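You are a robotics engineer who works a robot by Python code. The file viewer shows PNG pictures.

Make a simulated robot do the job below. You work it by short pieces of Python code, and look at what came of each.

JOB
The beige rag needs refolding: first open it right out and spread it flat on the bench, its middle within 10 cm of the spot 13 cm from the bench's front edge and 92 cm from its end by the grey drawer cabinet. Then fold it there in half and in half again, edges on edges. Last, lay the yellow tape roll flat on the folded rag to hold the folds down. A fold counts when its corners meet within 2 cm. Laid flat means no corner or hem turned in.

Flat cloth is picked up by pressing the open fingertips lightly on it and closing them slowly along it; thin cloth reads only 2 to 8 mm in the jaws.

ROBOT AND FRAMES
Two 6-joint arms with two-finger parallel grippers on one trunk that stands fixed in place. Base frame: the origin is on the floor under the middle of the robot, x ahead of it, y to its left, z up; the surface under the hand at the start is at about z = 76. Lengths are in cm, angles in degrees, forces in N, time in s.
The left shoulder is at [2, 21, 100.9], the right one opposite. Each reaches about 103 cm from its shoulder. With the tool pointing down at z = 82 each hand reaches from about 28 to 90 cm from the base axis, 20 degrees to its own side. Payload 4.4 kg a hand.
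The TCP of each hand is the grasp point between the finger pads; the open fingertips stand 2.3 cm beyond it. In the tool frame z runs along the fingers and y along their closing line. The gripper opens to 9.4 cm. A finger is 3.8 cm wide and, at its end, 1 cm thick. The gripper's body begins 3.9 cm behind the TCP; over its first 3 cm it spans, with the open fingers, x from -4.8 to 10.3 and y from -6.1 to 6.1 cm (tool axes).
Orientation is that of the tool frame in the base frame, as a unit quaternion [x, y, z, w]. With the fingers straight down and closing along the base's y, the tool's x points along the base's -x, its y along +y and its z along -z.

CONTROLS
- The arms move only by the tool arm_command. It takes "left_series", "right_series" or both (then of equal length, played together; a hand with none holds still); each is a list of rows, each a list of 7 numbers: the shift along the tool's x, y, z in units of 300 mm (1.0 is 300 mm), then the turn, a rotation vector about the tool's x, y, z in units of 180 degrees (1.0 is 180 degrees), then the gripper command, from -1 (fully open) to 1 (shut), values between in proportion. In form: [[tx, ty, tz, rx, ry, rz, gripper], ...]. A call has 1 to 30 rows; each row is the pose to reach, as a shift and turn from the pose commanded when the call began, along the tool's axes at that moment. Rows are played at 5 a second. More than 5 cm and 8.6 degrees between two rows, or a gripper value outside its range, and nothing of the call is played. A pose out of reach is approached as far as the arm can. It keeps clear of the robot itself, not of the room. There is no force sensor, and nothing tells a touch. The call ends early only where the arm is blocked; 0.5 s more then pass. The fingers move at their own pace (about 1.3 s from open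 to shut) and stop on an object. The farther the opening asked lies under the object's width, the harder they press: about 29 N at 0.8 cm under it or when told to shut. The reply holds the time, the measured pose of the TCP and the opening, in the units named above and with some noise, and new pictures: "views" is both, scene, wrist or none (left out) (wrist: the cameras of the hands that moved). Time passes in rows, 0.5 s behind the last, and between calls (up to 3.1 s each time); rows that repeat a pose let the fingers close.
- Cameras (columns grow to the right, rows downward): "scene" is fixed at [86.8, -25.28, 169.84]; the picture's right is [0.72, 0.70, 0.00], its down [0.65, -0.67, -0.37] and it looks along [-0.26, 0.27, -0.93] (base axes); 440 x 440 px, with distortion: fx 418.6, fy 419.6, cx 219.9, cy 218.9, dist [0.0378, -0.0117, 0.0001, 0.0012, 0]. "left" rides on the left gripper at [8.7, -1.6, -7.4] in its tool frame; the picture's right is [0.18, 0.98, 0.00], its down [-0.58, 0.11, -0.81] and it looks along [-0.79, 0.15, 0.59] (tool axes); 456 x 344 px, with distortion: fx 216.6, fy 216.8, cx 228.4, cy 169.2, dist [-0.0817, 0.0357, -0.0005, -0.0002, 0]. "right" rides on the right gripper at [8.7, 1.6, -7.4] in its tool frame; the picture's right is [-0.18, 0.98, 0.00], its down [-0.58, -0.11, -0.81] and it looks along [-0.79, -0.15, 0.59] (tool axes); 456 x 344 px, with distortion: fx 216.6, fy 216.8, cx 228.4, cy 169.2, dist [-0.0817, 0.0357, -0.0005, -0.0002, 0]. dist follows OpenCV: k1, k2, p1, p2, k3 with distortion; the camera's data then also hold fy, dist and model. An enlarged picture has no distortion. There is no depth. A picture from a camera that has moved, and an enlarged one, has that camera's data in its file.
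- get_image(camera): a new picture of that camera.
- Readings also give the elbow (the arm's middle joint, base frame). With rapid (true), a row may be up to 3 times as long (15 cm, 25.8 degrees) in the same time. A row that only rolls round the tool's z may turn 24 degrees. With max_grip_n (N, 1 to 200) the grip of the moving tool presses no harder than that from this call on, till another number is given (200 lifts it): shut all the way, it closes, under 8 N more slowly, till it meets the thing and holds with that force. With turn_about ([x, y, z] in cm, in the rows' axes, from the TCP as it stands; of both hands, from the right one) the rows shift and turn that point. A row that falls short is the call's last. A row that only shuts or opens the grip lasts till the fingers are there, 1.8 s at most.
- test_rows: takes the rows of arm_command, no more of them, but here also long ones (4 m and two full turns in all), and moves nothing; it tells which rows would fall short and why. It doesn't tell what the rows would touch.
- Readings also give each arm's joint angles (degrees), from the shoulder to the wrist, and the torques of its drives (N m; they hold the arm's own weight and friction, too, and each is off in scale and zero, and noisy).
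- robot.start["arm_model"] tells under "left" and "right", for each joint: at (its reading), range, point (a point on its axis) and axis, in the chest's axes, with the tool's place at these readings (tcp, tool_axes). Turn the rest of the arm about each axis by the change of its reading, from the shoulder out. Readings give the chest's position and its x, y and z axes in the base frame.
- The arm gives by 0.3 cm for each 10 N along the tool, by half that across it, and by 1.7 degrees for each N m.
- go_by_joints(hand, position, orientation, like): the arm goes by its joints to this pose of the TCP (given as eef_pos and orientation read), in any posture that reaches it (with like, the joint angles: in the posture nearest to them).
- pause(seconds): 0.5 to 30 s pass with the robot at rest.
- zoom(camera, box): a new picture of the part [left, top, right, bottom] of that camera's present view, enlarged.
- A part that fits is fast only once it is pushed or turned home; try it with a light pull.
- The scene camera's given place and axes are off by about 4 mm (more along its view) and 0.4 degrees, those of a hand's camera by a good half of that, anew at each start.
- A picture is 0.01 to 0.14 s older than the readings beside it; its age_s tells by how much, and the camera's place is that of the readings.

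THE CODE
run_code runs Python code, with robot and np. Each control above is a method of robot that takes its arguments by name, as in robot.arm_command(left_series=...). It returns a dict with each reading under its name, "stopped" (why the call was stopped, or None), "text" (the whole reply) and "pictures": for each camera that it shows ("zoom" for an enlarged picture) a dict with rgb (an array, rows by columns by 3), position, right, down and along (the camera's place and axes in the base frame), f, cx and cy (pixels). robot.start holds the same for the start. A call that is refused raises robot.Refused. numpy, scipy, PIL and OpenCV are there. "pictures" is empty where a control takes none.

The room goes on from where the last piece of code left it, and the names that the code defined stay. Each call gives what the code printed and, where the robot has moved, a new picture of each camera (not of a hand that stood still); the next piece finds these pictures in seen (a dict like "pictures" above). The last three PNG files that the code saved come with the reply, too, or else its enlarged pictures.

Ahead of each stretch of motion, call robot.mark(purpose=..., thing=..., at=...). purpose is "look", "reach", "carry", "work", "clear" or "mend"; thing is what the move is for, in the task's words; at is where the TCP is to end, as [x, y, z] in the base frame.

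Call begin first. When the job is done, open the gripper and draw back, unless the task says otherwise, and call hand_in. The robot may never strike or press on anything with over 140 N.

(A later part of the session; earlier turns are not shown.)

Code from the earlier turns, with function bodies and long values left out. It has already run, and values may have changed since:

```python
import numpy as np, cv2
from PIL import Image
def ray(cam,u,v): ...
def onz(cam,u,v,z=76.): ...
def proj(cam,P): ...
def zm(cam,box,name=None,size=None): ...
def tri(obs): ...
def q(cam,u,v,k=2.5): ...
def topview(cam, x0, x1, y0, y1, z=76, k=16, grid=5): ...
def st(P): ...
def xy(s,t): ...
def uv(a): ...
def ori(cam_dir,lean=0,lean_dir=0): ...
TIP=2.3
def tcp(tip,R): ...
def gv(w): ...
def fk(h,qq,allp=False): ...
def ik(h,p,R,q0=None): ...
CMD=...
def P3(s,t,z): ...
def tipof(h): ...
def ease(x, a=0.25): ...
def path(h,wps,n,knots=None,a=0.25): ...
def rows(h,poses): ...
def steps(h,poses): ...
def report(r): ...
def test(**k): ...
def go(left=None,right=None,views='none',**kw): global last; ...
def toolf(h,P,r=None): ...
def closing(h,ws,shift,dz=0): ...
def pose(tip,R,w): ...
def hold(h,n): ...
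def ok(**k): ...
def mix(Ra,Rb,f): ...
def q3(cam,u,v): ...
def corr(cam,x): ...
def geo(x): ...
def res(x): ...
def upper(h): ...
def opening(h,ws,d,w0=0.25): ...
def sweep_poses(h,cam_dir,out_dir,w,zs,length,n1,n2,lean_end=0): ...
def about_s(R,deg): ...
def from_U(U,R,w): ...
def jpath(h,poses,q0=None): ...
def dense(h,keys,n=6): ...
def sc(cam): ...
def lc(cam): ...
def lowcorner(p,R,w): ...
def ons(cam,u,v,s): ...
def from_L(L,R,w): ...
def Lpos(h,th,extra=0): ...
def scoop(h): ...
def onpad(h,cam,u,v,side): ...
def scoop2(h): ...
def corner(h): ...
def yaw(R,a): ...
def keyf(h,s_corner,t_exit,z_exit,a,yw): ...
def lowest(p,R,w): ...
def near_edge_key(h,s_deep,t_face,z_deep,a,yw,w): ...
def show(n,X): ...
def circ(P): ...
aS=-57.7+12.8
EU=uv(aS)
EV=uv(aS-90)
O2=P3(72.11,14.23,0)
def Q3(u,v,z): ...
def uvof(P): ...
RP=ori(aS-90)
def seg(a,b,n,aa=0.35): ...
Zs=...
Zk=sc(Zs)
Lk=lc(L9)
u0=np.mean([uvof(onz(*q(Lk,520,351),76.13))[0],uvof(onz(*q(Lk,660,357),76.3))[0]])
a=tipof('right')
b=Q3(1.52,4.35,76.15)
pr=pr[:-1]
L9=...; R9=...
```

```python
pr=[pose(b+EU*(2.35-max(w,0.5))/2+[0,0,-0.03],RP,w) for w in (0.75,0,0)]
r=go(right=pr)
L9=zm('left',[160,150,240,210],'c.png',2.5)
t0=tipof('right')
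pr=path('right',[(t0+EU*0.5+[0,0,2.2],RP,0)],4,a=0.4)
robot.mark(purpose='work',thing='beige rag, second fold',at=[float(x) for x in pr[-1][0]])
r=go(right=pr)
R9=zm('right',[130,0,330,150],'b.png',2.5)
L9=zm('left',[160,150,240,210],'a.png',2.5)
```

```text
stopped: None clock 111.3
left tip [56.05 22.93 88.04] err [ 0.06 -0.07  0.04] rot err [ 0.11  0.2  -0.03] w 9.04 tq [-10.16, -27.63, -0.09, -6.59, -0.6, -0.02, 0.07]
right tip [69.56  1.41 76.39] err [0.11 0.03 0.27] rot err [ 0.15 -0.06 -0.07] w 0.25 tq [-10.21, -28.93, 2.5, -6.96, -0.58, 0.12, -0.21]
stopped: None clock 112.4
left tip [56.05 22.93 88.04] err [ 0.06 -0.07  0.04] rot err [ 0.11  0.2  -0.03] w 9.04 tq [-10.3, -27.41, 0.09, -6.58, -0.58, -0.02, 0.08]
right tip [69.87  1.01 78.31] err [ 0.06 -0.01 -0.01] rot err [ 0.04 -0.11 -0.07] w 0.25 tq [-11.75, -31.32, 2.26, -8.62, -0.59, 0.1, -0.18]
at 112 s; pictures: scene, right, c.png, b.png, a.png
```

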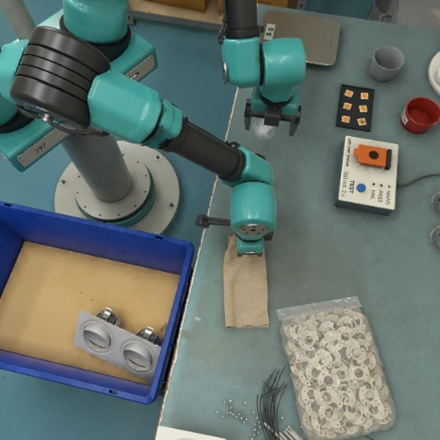

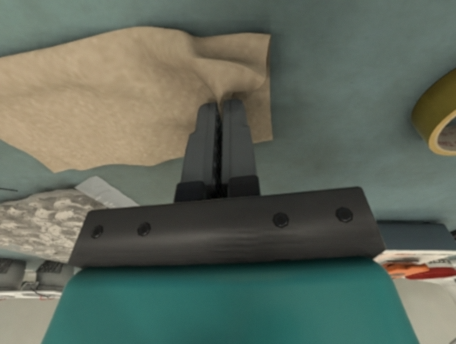

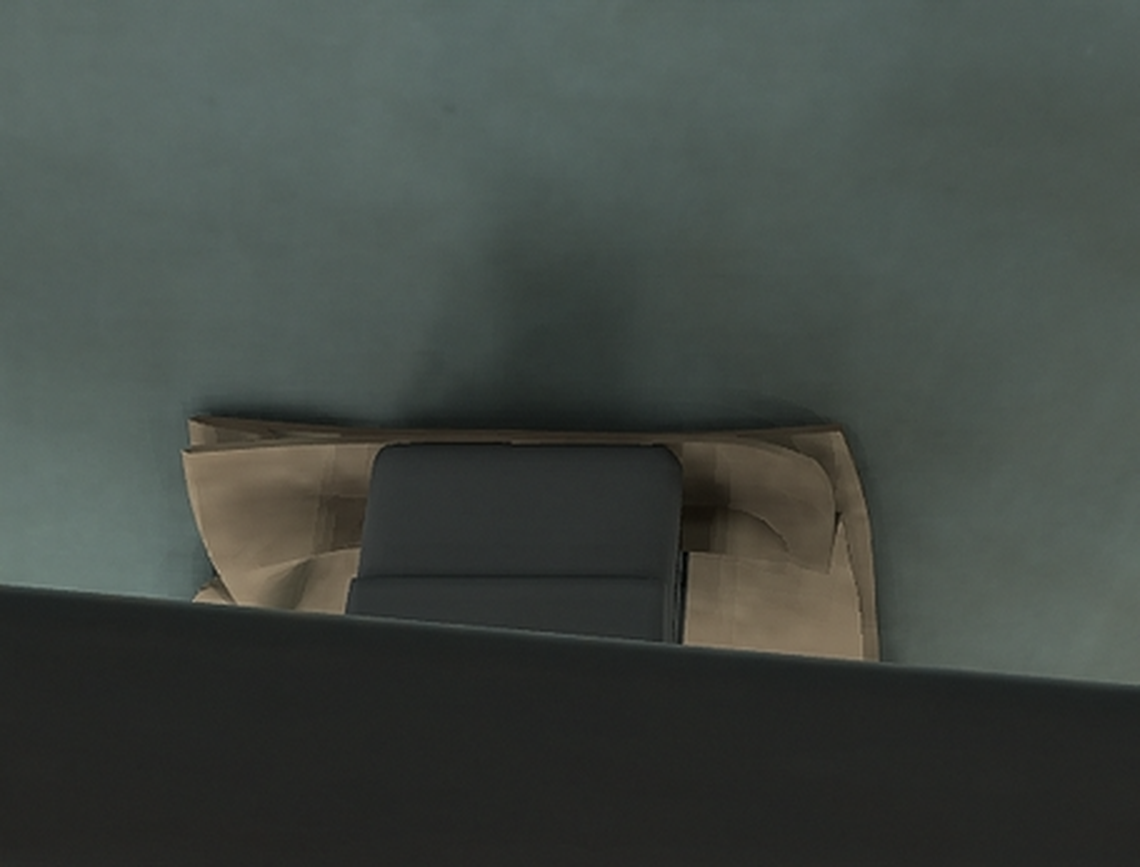

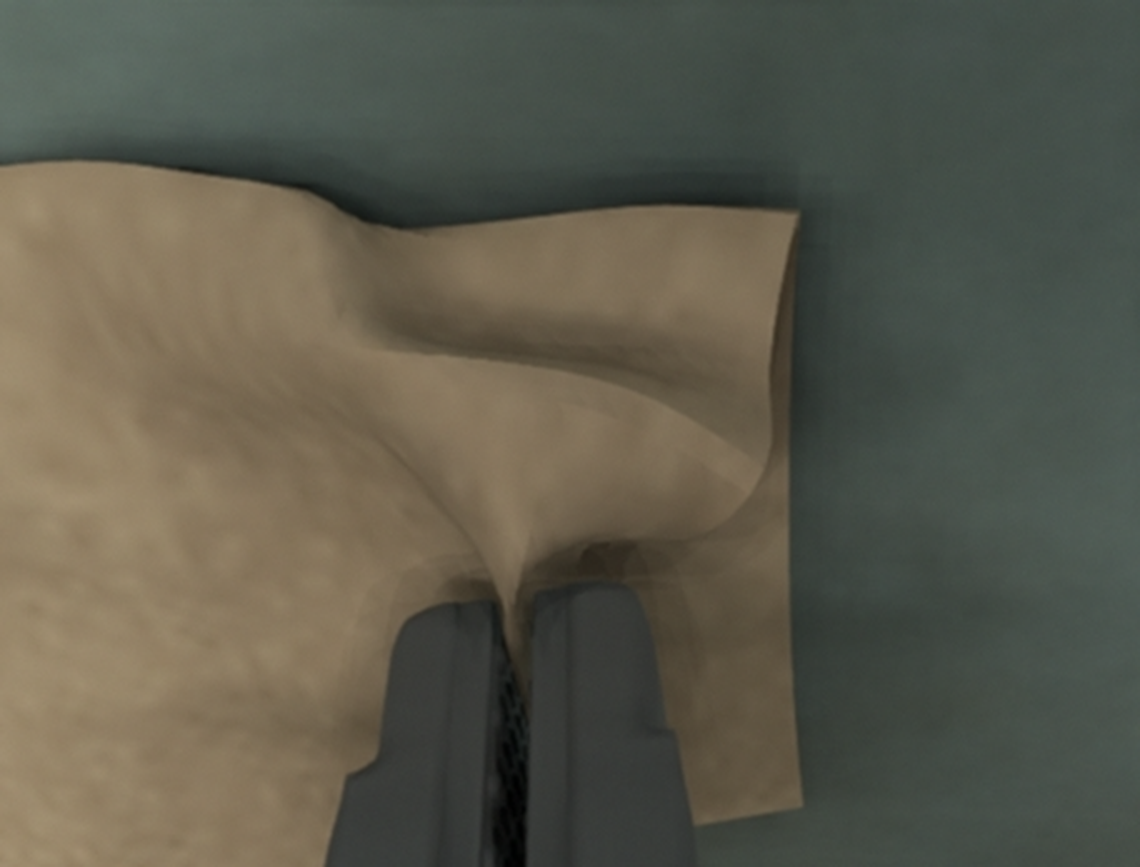

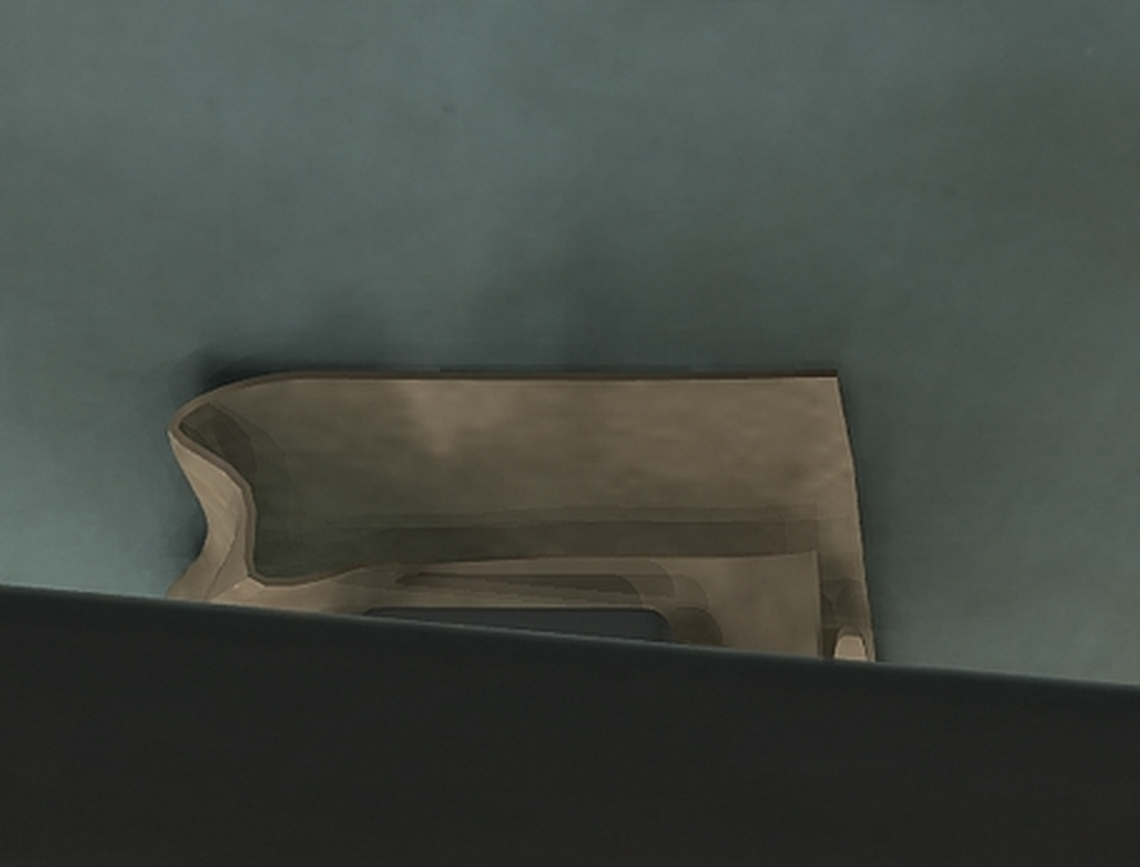

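```python
RT=ori(aS-90,4.0,aS+180)
def outer_key(u,z,R,w,v=4.35):
    "pad edge of the outer (left) finger at (u,v,z)"
    y=R[:,1]*np.sign(R[:,1]@EU); return pose(Q3(u,v,z)+y*w/2,R,w)
pr=[pose(Q3(2.75,4.35,77.6),RP,0),pose(Q3(2.5,4.35,76.9),RP,0),pose(Q3(2.42,4.35,76.6),RP,0),
    outer_key(1.2,76.6,mix(RP,RT,.3),2.0),outer_key(0.0,76.6,mix(RP,RT,.7),3.9),outer_key(-0.7,76.5,RT,5.5),outer_key(-0.8,76.2,RT,5.5),outer_key(-0.8,75.93,RT,5.5)]
if ok(right=pr):
    robot.mark(purpose='mend',thing='beige rag, take both layers of the left edge',at=[float(x) for x in pr[-1][0]])
    r=go(right=pr)
    R9=zm('right',[170,20,340,150],'b.png',2.5)
    L9=zm('left',[160,150,240,210],'a.png',2.5)
```

```text
right max step [0.75 1.6 ]
every row is in reach
stopped: None clock 114.3
left tip [56.05 22.93 88.04] err [ 0.06 -0.07  0.04] rot err [ 0.11  0.2  -0.03] w 9.04 tq [-10.22, -27.71, 0.05, -6.32, -0.59, -0.06, 0.14]
right tip [69.24  1.66 76.28] err [ 0.13 -0.06  0.15] rot err [-0.2  -0.04 -0.03] w 5.53 tq [-11.14, -30.85, 2.43, -7.93, -0.68, -0.19, -0.12]
at 114 s; pictures: scene, right, b.png, a.png
```

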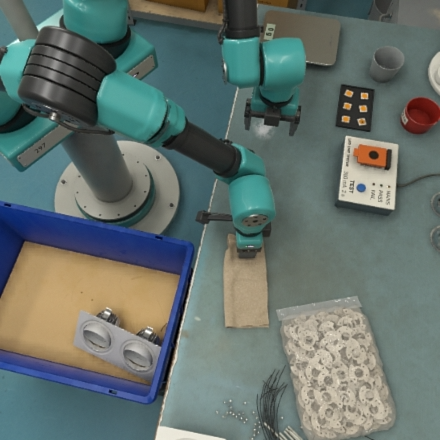

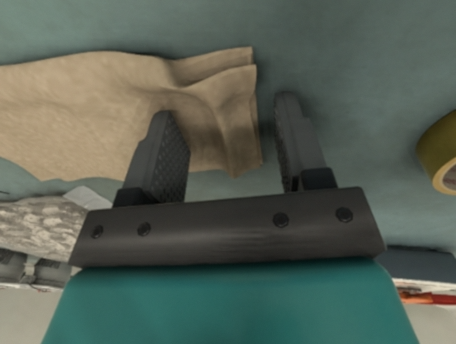

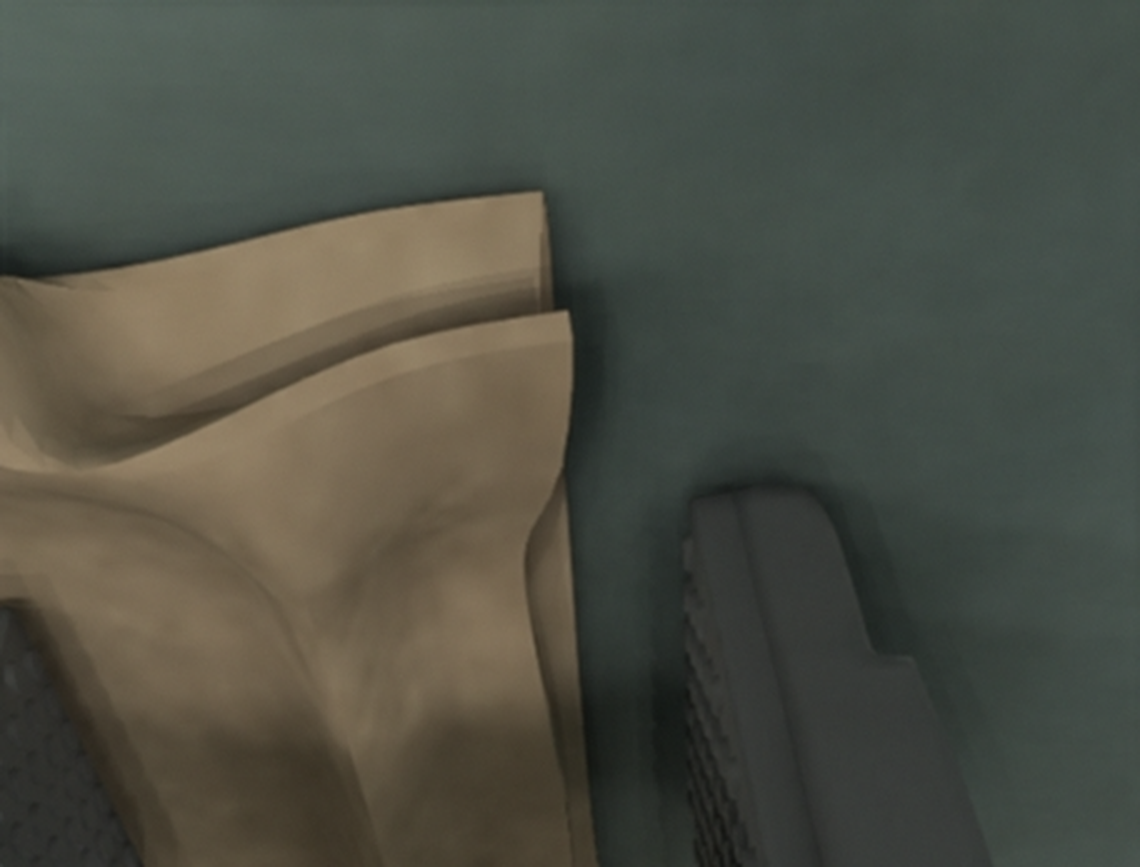

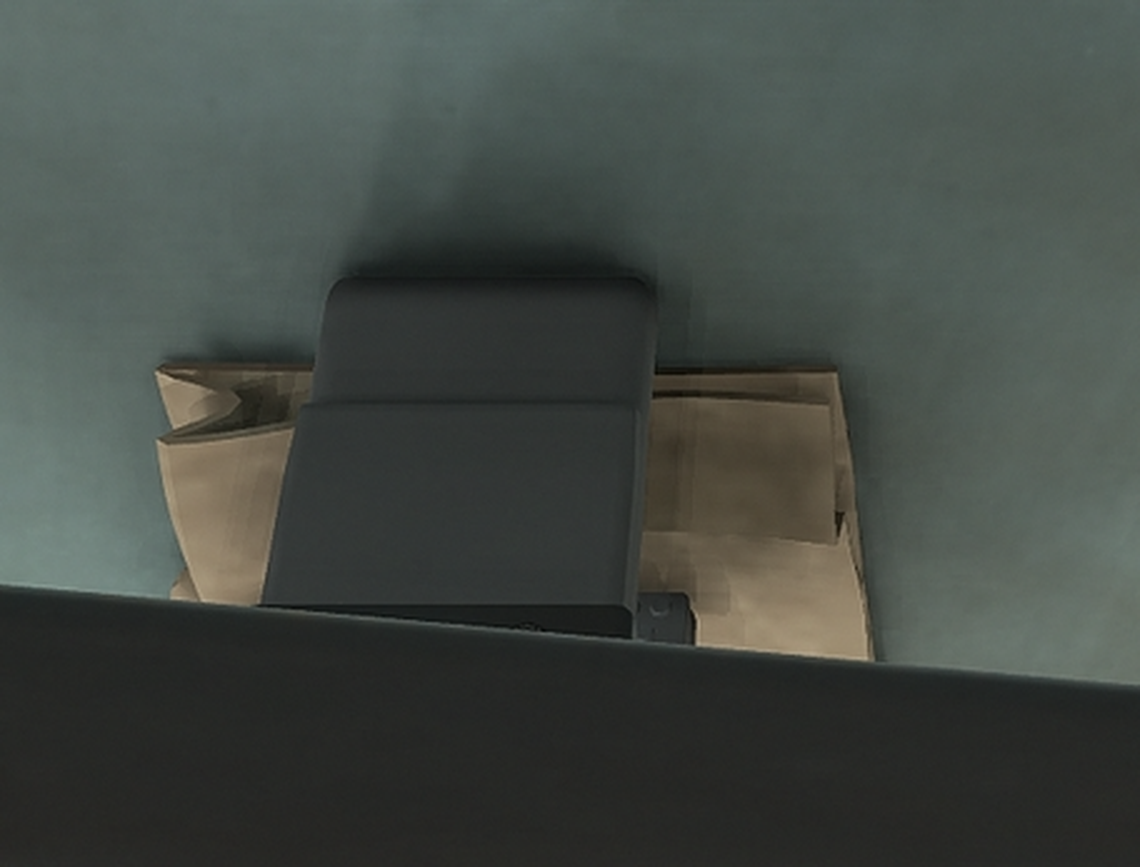

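```python
print(CMD)
zl=zm('left',[160,150,240,210],'l0.png')
zs=zm('scene',[200,190,300,290],'s0.png')
```

```text
{'left': {'p': array([56. , 23. , 90.3]), 'R': array([[-0.57,  0.82,  0.  ],
       [ 0.82,  0.57,  0.  ],
       [ 0.  ,  0.  , -1.  ]]), 'w': np.float64(9.0)}, 'right': {'p': array([68.99,  1.84, 78.42]), 'R': array([[-0.71, -0.71,  0.05],
       [-0.71,  0.7 , -0.05],
       [ 0.  , -0.07, -1.  ]]), 'w': 5.5}}
at 114 s; pictures: l0.png, s0.png
```

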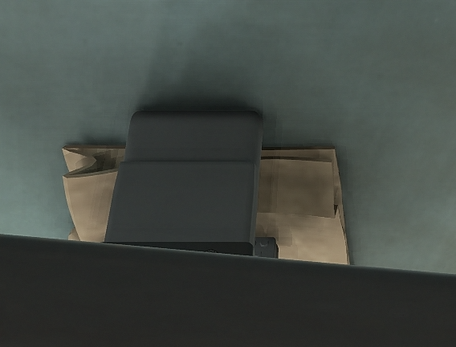

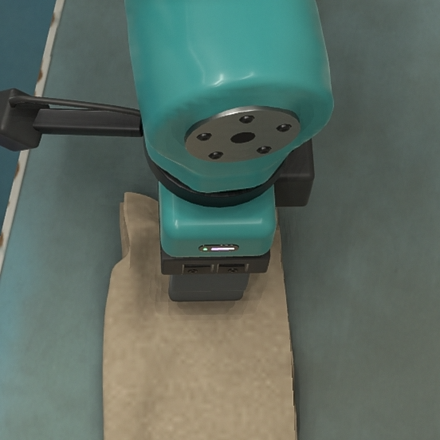

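```python
r=robot.get_image(camera='right'); Image.fromarray(r['pictures']['right']['rgb']).resize((1140,860),Image.LANCZOS).save('a.png')
r=robot.get_image(camera='left'); Image.fromarray(r['pictures']['left']['rgb']).resize((1140,860),Image.LANCZOS).save('b.png')
r=robot.get_image(camera='scene'); Image.fromarray(r['pictures']['scene']['rgb']).resize((1100,1100),Image.LANCZOS).save('c.png')
print(r['text'][:1500])
```

```text
taken
at 114 s; pictures: a.png, b.png, c.png
```

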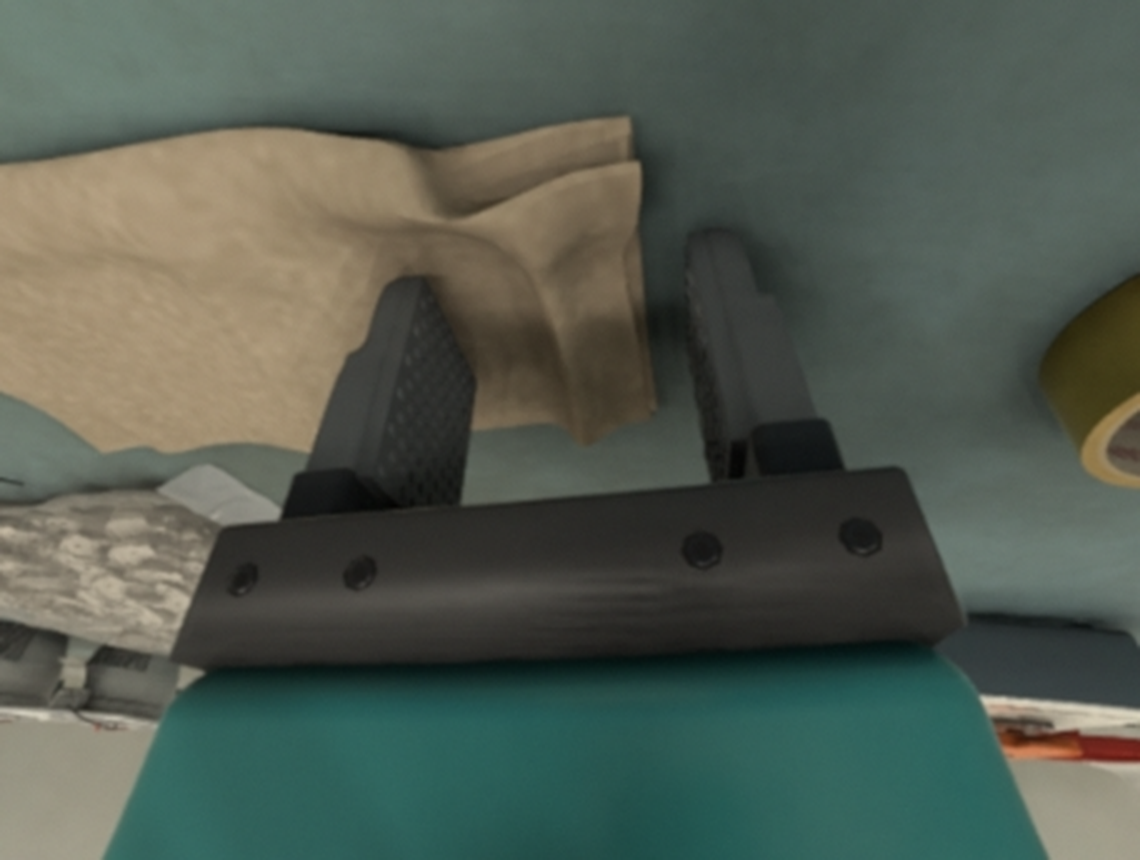

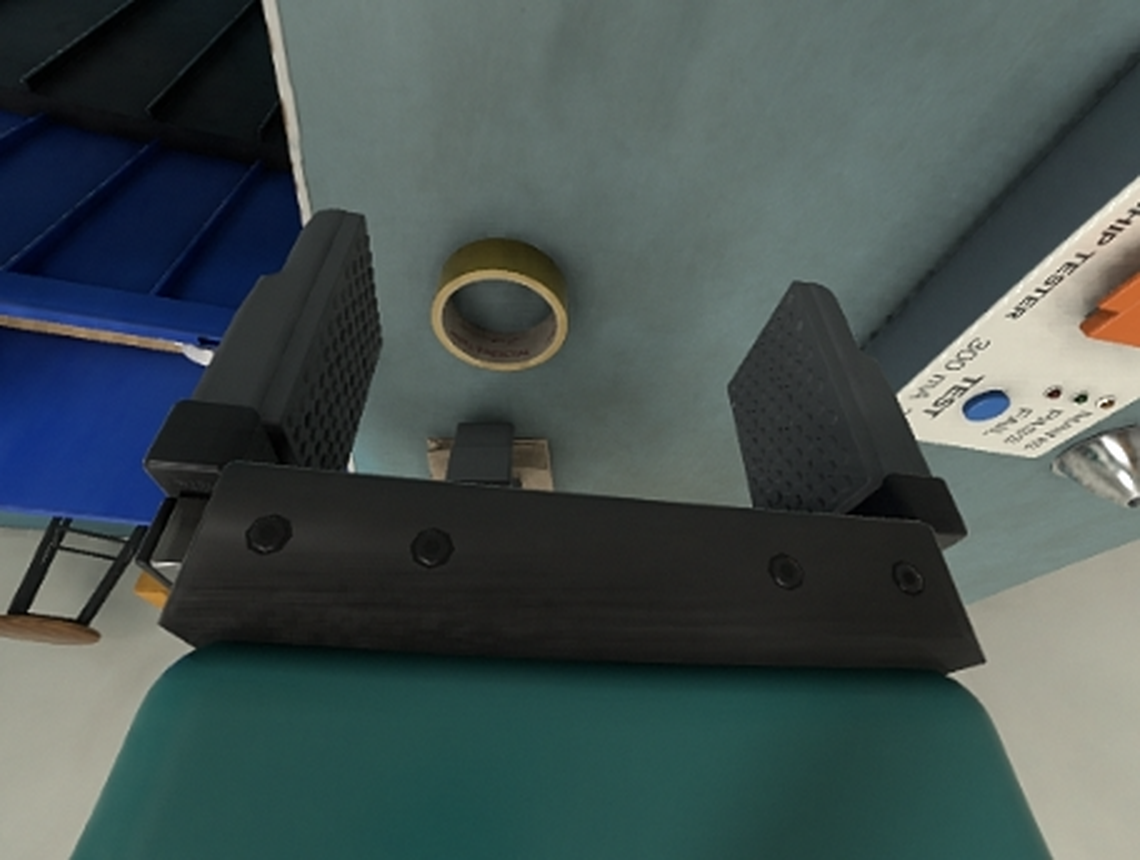

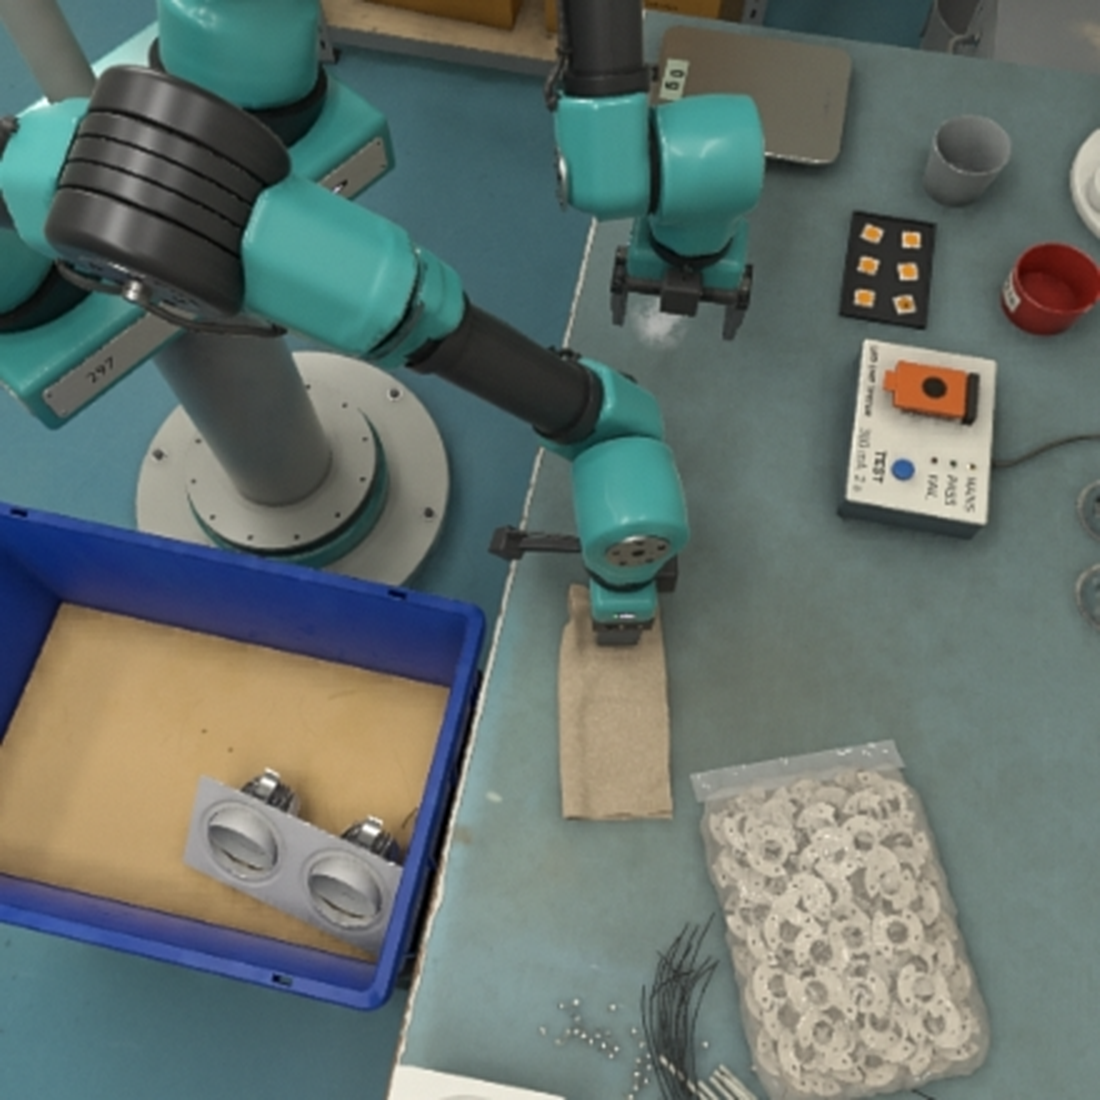

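```python
robot.mark(purpose="work",thing="beige rag",at=[float(x) for x in outer_key(1.6,75.93,RT,5.5)[0]])
ps=[outer_key(u,75.93,RT,5.5) for u in (-0.5,0.0,0.5,1.0,1.4,1.6)]
if ok(right=ps): go(right=ps)
zr=zm('right',[130,20,330,190],'r1.png',2.5)
zl=zm('left',[160,150,240,210],'l1.png',2)
zs=zm('scene',[190,210,310,340],'s1.png',2)
```

```text
right max step [0.5 0. ]
every row is in reach
stopped: None clock 115.6
left tip [56.05 22.94 88.04] err [ 0.06 -0.06  0.04] rot err [ 0.11  0.2  -0.03] w 9.04 tq [-10.18, -27.29, 0.44, -6.55, -0.55, 0.01, 0.09]
right tip [70.82 -0.02 76.24] err [ 0.02 -0.05  0.11] rot err [0.11 0.1  0.08] w 5.61 tq [-9.17, -31.28, 2.13, -8.19, -0.86, 0.11, -0.22]
at 116 s; pictures: scene, right, r1.png, l1.png, s1.png
```

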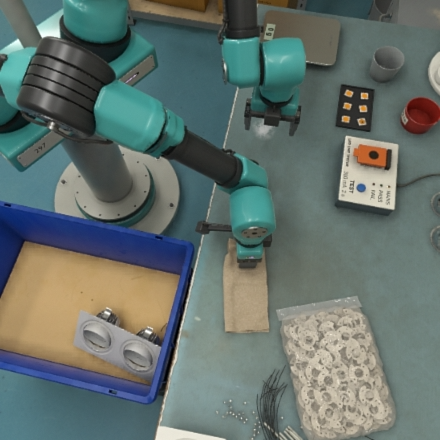

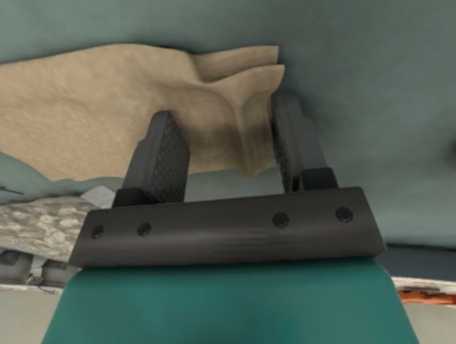

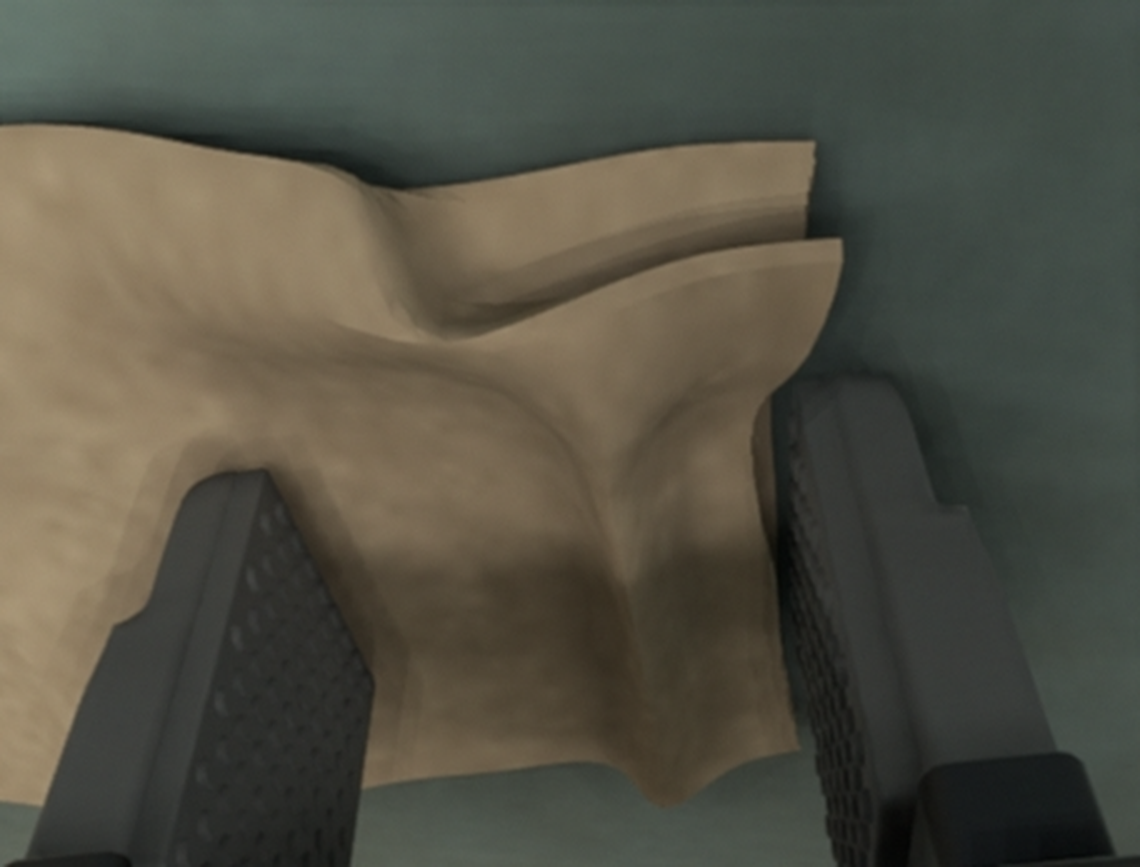

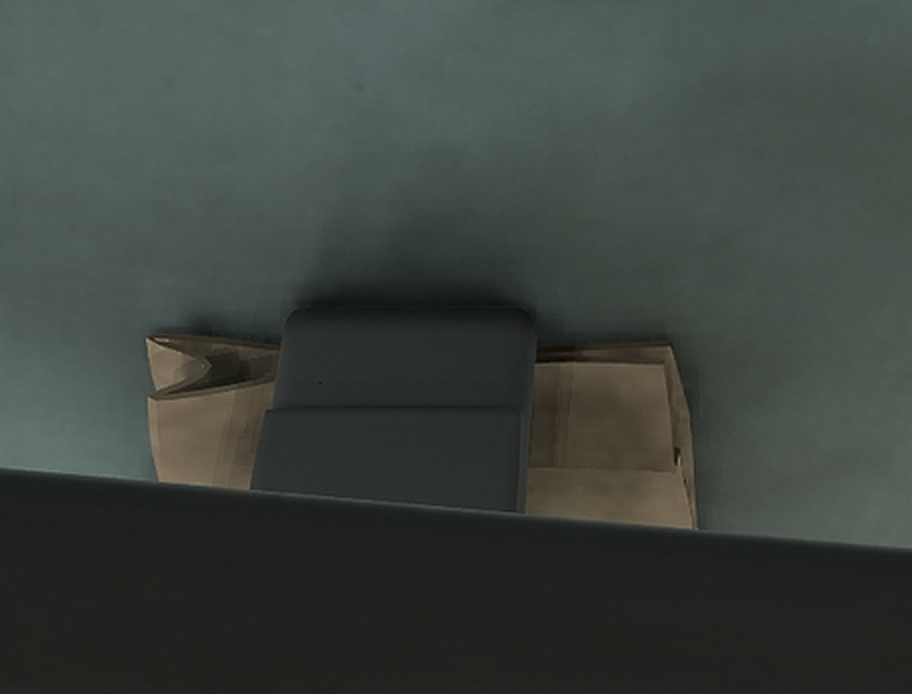

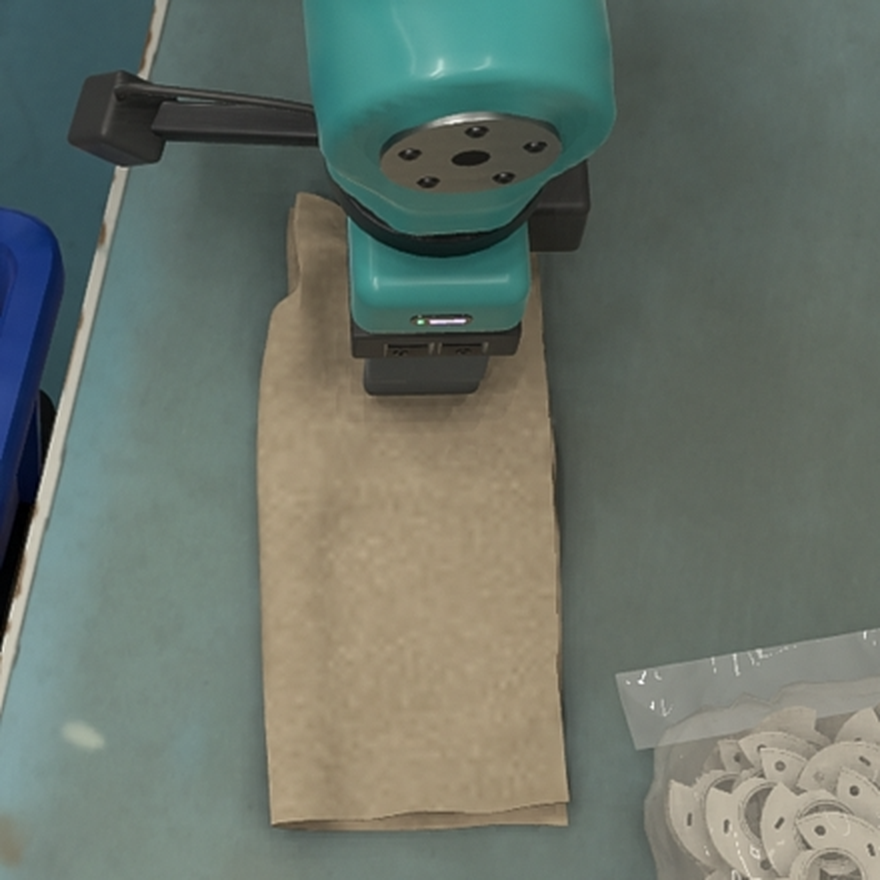

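```python
keys=[(1.8,0.0),(2.1,0.15),(2.45,0.42),(2.8,0.72),(3.15,1.02),(3.4,1.25)]
robot.mark(purpose="work",thing="beige rag",at=[float(x) for x in outer_key(3.4,77.2,RT,5.5)[0]])
ps=[outer_key(u,75.95+h,RT,5.5) for u,h in keys]
if ok(right=ps): go(right=ps)
zr=zm('right',[130,20,330,190],'r1.png',2.5)
zl=zm('left',[160,150,240,210],'l1.png',2)
zs=zm('scene',[190,210,310,340],'s1.png',2)
```

```text
right max step [0.46 0.  ]
every row is in reach
stopped: None clock 117.3
left tip [56.05 22.93 88.04] err [ 0.06 -0.07  0.04] rot err [ 0.11  0.2  -0.03] w 9.04 tq [-10.02, -27.3, 0.06, -6.71, -0.55, -0.05, 0.09]
right tip [72.17 -1.36 77.39] err [ 0.09 -0.11 -0.01] rot err [-0.2  -0.04 -0.03] w 5.54 tq [-12.41, -31.63, 2.43, -7.8, -0.82, 0.02, -0.12]
at 117 s; pictures: scene, right, r1.png, l1.png, s1.png
```

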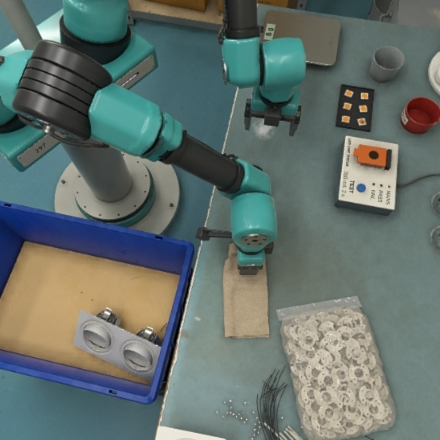

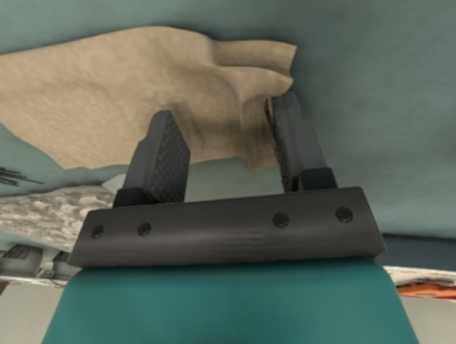

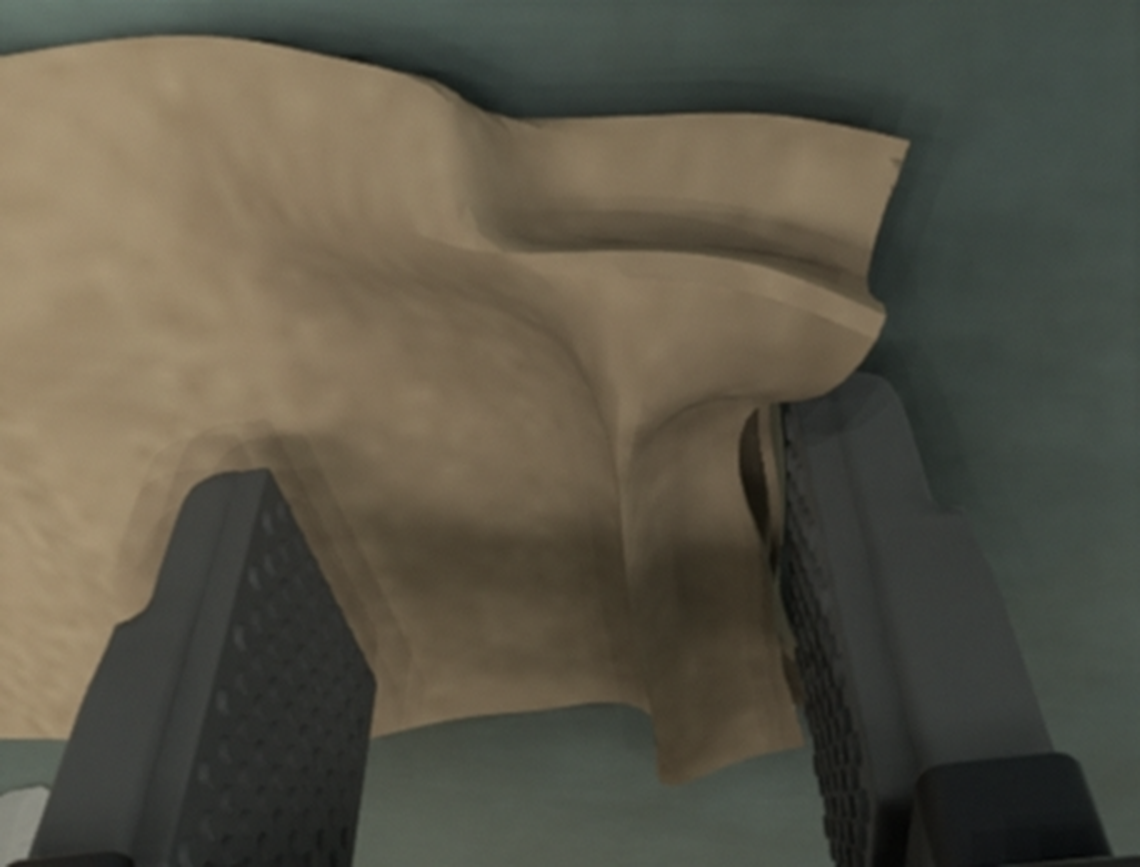

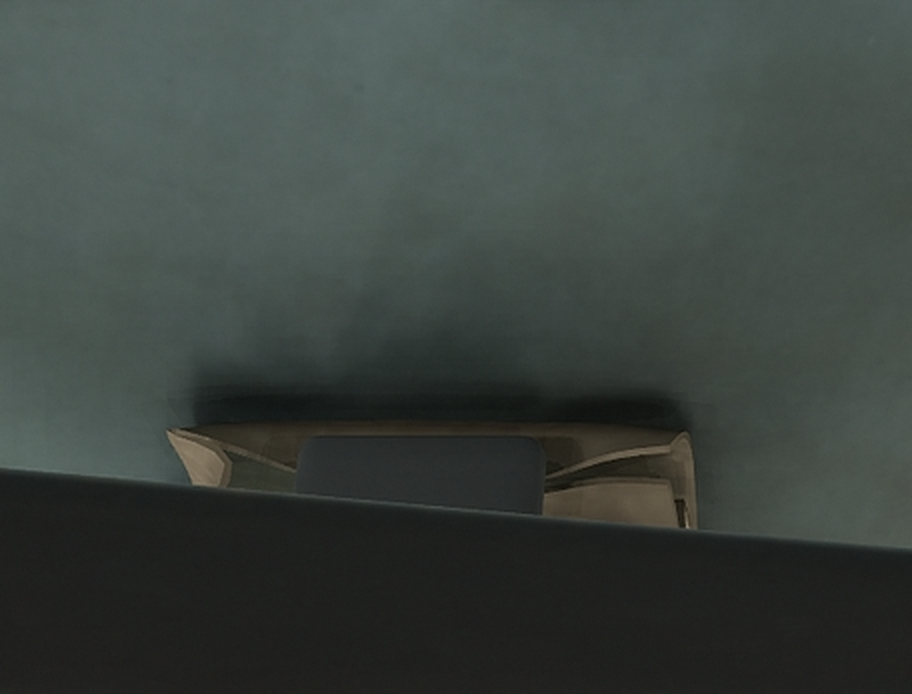

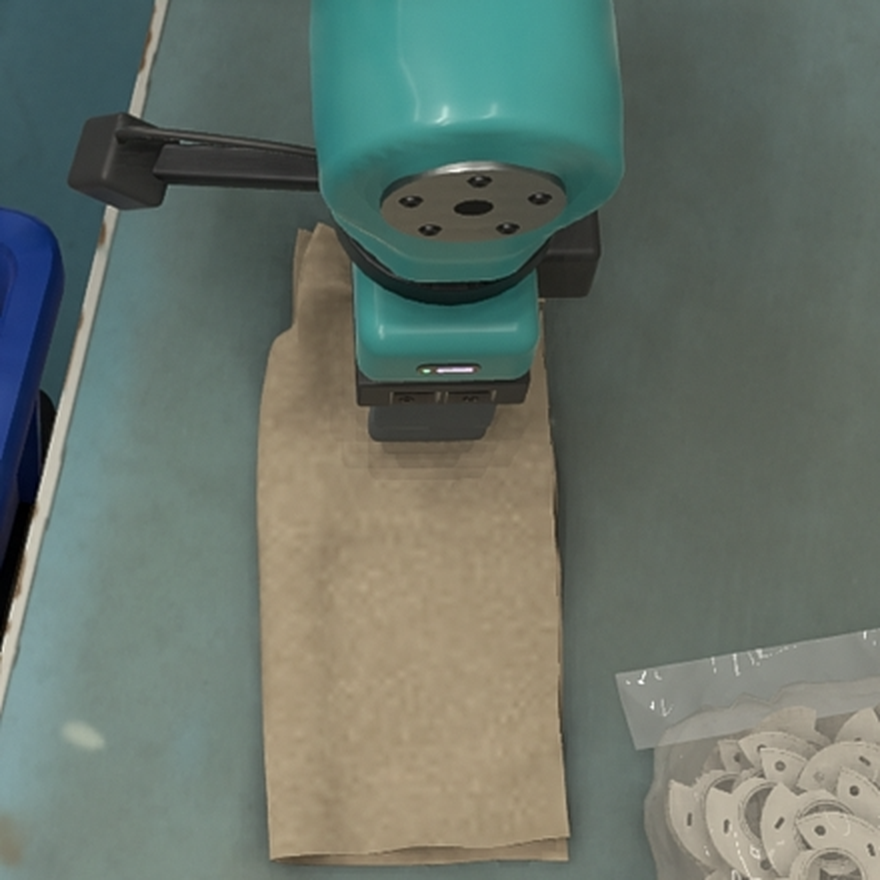

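```python
keys=[(3.65,1.45),(4.0,1.75),(4.35,2.03),(4.65,2.25),(4.85,2.38)]
robot.mark(purpose="work",thing="beige rag",at=[float(x) for x in outer_key(4.85,78.3,RT,5.5)[0]])
ps=[outer_key(u,75.95+h,RT,5.5) for u,h in keys]
if ok(right=ps): go(right=ps)
zr=zm('right',[130,10,330,180],'r1.png',2.5)
zl=zm('left',[160,150,240,210],'l1.png',2)
zs=zm('scene',[190,220,310,350],'s1.png',2)
```

```text
right max step [0.46 0.  ]
every row is in reach
stopped: None clock 118.6
left tip [56.05 22.93 88.03] err [ 0.06 -0.07  0.03] rot err [ 0.11  0.2  -0.03] w 9.04 tq [-9.98, -27.53, 0.3, -6.75, -0.57, -0.07, 0.07]
right tip [73.05 -2.3  78.61] err [-0.05 -0.03  0.08] rot err [-0.1   0.01 -0.03] w 5.54 tq [-11.9, -31.67, 2.36, -8.83, -0.74, 0.08, -0.18]
at 119 s; pictures: scene, right, r1.png, l1.png, s1.png
```

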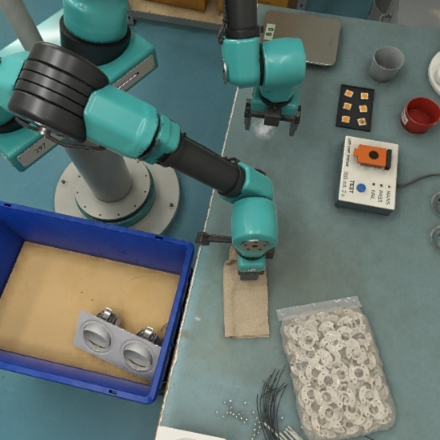

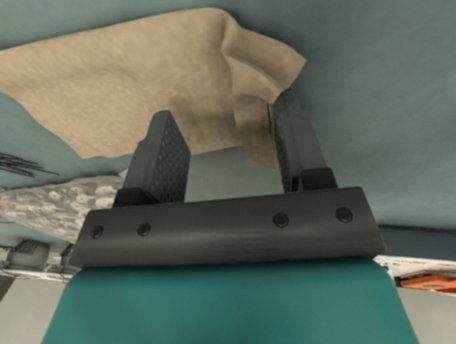

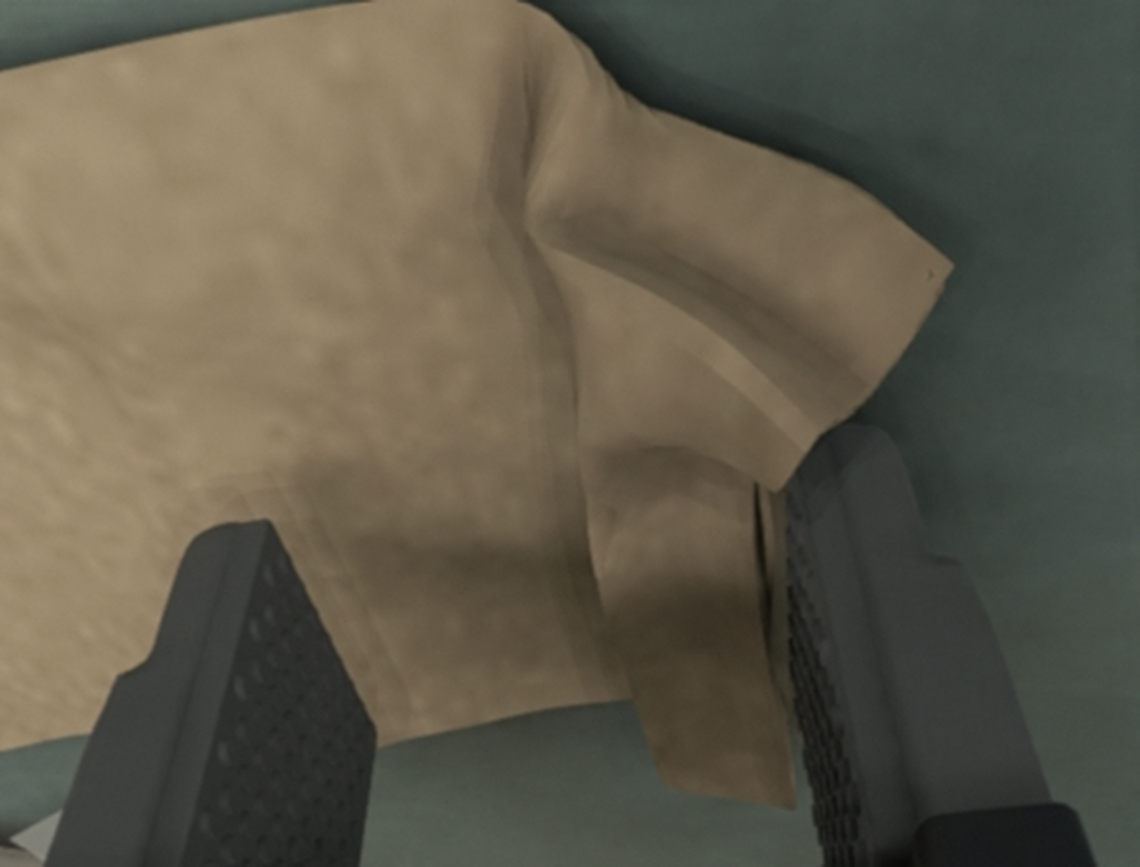

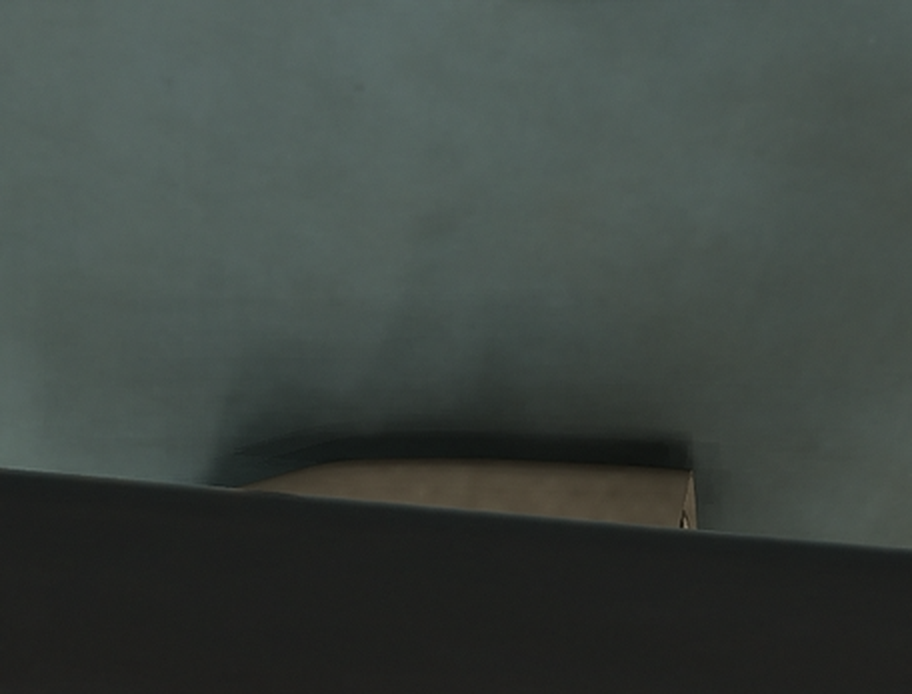

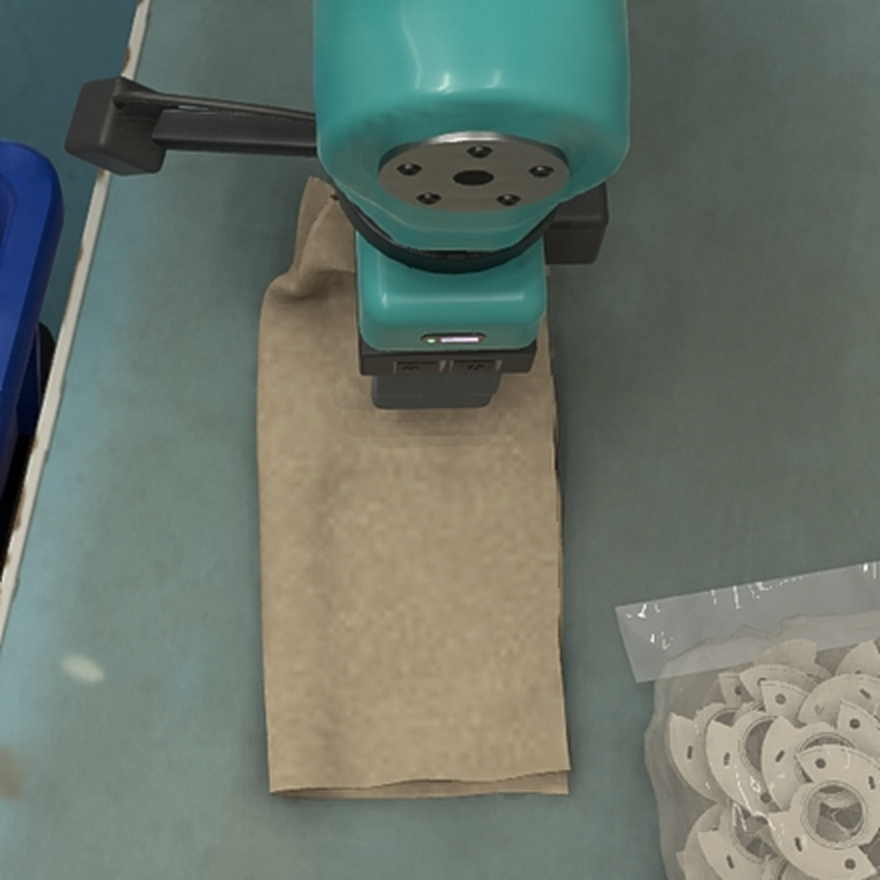

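```python
def ray(cam,u,v):
    d=np.array(cam['along'])+np.array(cam['right'])*(u-cam['cx'])/cam['f']+np.array(cam['down'])*(v-cam['cy'])/cam['f']
    return np.array(cam['position']),d/np.linalg.norm(d)
def onv(cam,u,v,vv):
    o,d=ray(cam,u,v); t=(vv-(o-O2)@EV)/(d@EV); P=o+t*d; return np.r_[uvof(P),P[2]]
for nm,p,vv in [('edge far',(795,807),0.3),('ridge far',(668,785),0.3),('base far',(632,700),0.3),('edge mid',(772,650),4.35),('ridge',(600,590),4.35)]:
    print(nm,np.round(onv(*q(zr,*p),vv),2))
for p in [(330,463),(450,459),(600,465),(690,470)]:
    P=onz(*q(lc(zl),*p,k=2),76.15); print('base',np.round(uvof(P),2))
for p in [(271,794),(569,794),(569,770)]:
    P=onz(*q(sc(zs),*p,k=2),76.15); print('right end',np.round(uvof(P),2))
```

```text
edge far [ 4.89  0.3  78.78]
ridge far [ 6.73  0.3  78.25]
base far [ 7.34  0.3  76.49]
edge mid [ 5.14  4.35 79.57]
ridge [ 7.13  4.35 78.35]
base [5.35 5.93]
base [5.21 3.86]
base [5.39 1.31]
base [ 5.55 -0.23]
right end [23.26  9.66]
right end [23.39  0.16]
right end [22.65  0.12]
at 119 s; pictures: none, as the robot has not moved
```

```python
RT2=ori(aS-90,2,aS+180)
robot.mark(purpose="reach",thing="beige rag",at=[float(x) for x in outer_key(3.6,76.45,RP,5.5,v=4.1)[0]])
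ps=[outer_key(4.5,78.35,RT,5.5,v=4.3),outer_key(3.95,78.3,RT,5.5,v=4.2),outer_key(3.6,78.0,RT2,5.5,v=4.1)]
if ok(right=ps): go(right=ps)
zr=zm('right',[130,10,330,180],'r1.png',2.5)
zl=zm('left',[160,150,240,210],'l1.png',2)
```

```text
right max step [0.56 2.  ]
every row is in reach
stopped: None clock 119.7
left tip [56.05 22.94 88.03] err [ 0.06 -0.06  0.03] rot err [ 0.11  0.2  -0.03] w 9.04 tq [-10.04, -27.93, 0.28, -6.68, -0.61, -0.03, 0.06]
right tip [72.57 -1.29 78.11] err [ 0.17 -0.08  0.02] rot err [-0.12  0.03 -0.07] w 5.54 tq [-12.33, -32.53, 2.58, -8.3, -0.85, -0.01, -0.13]
at 120 s; pictures: scene, right, r1.png, l1.png
```

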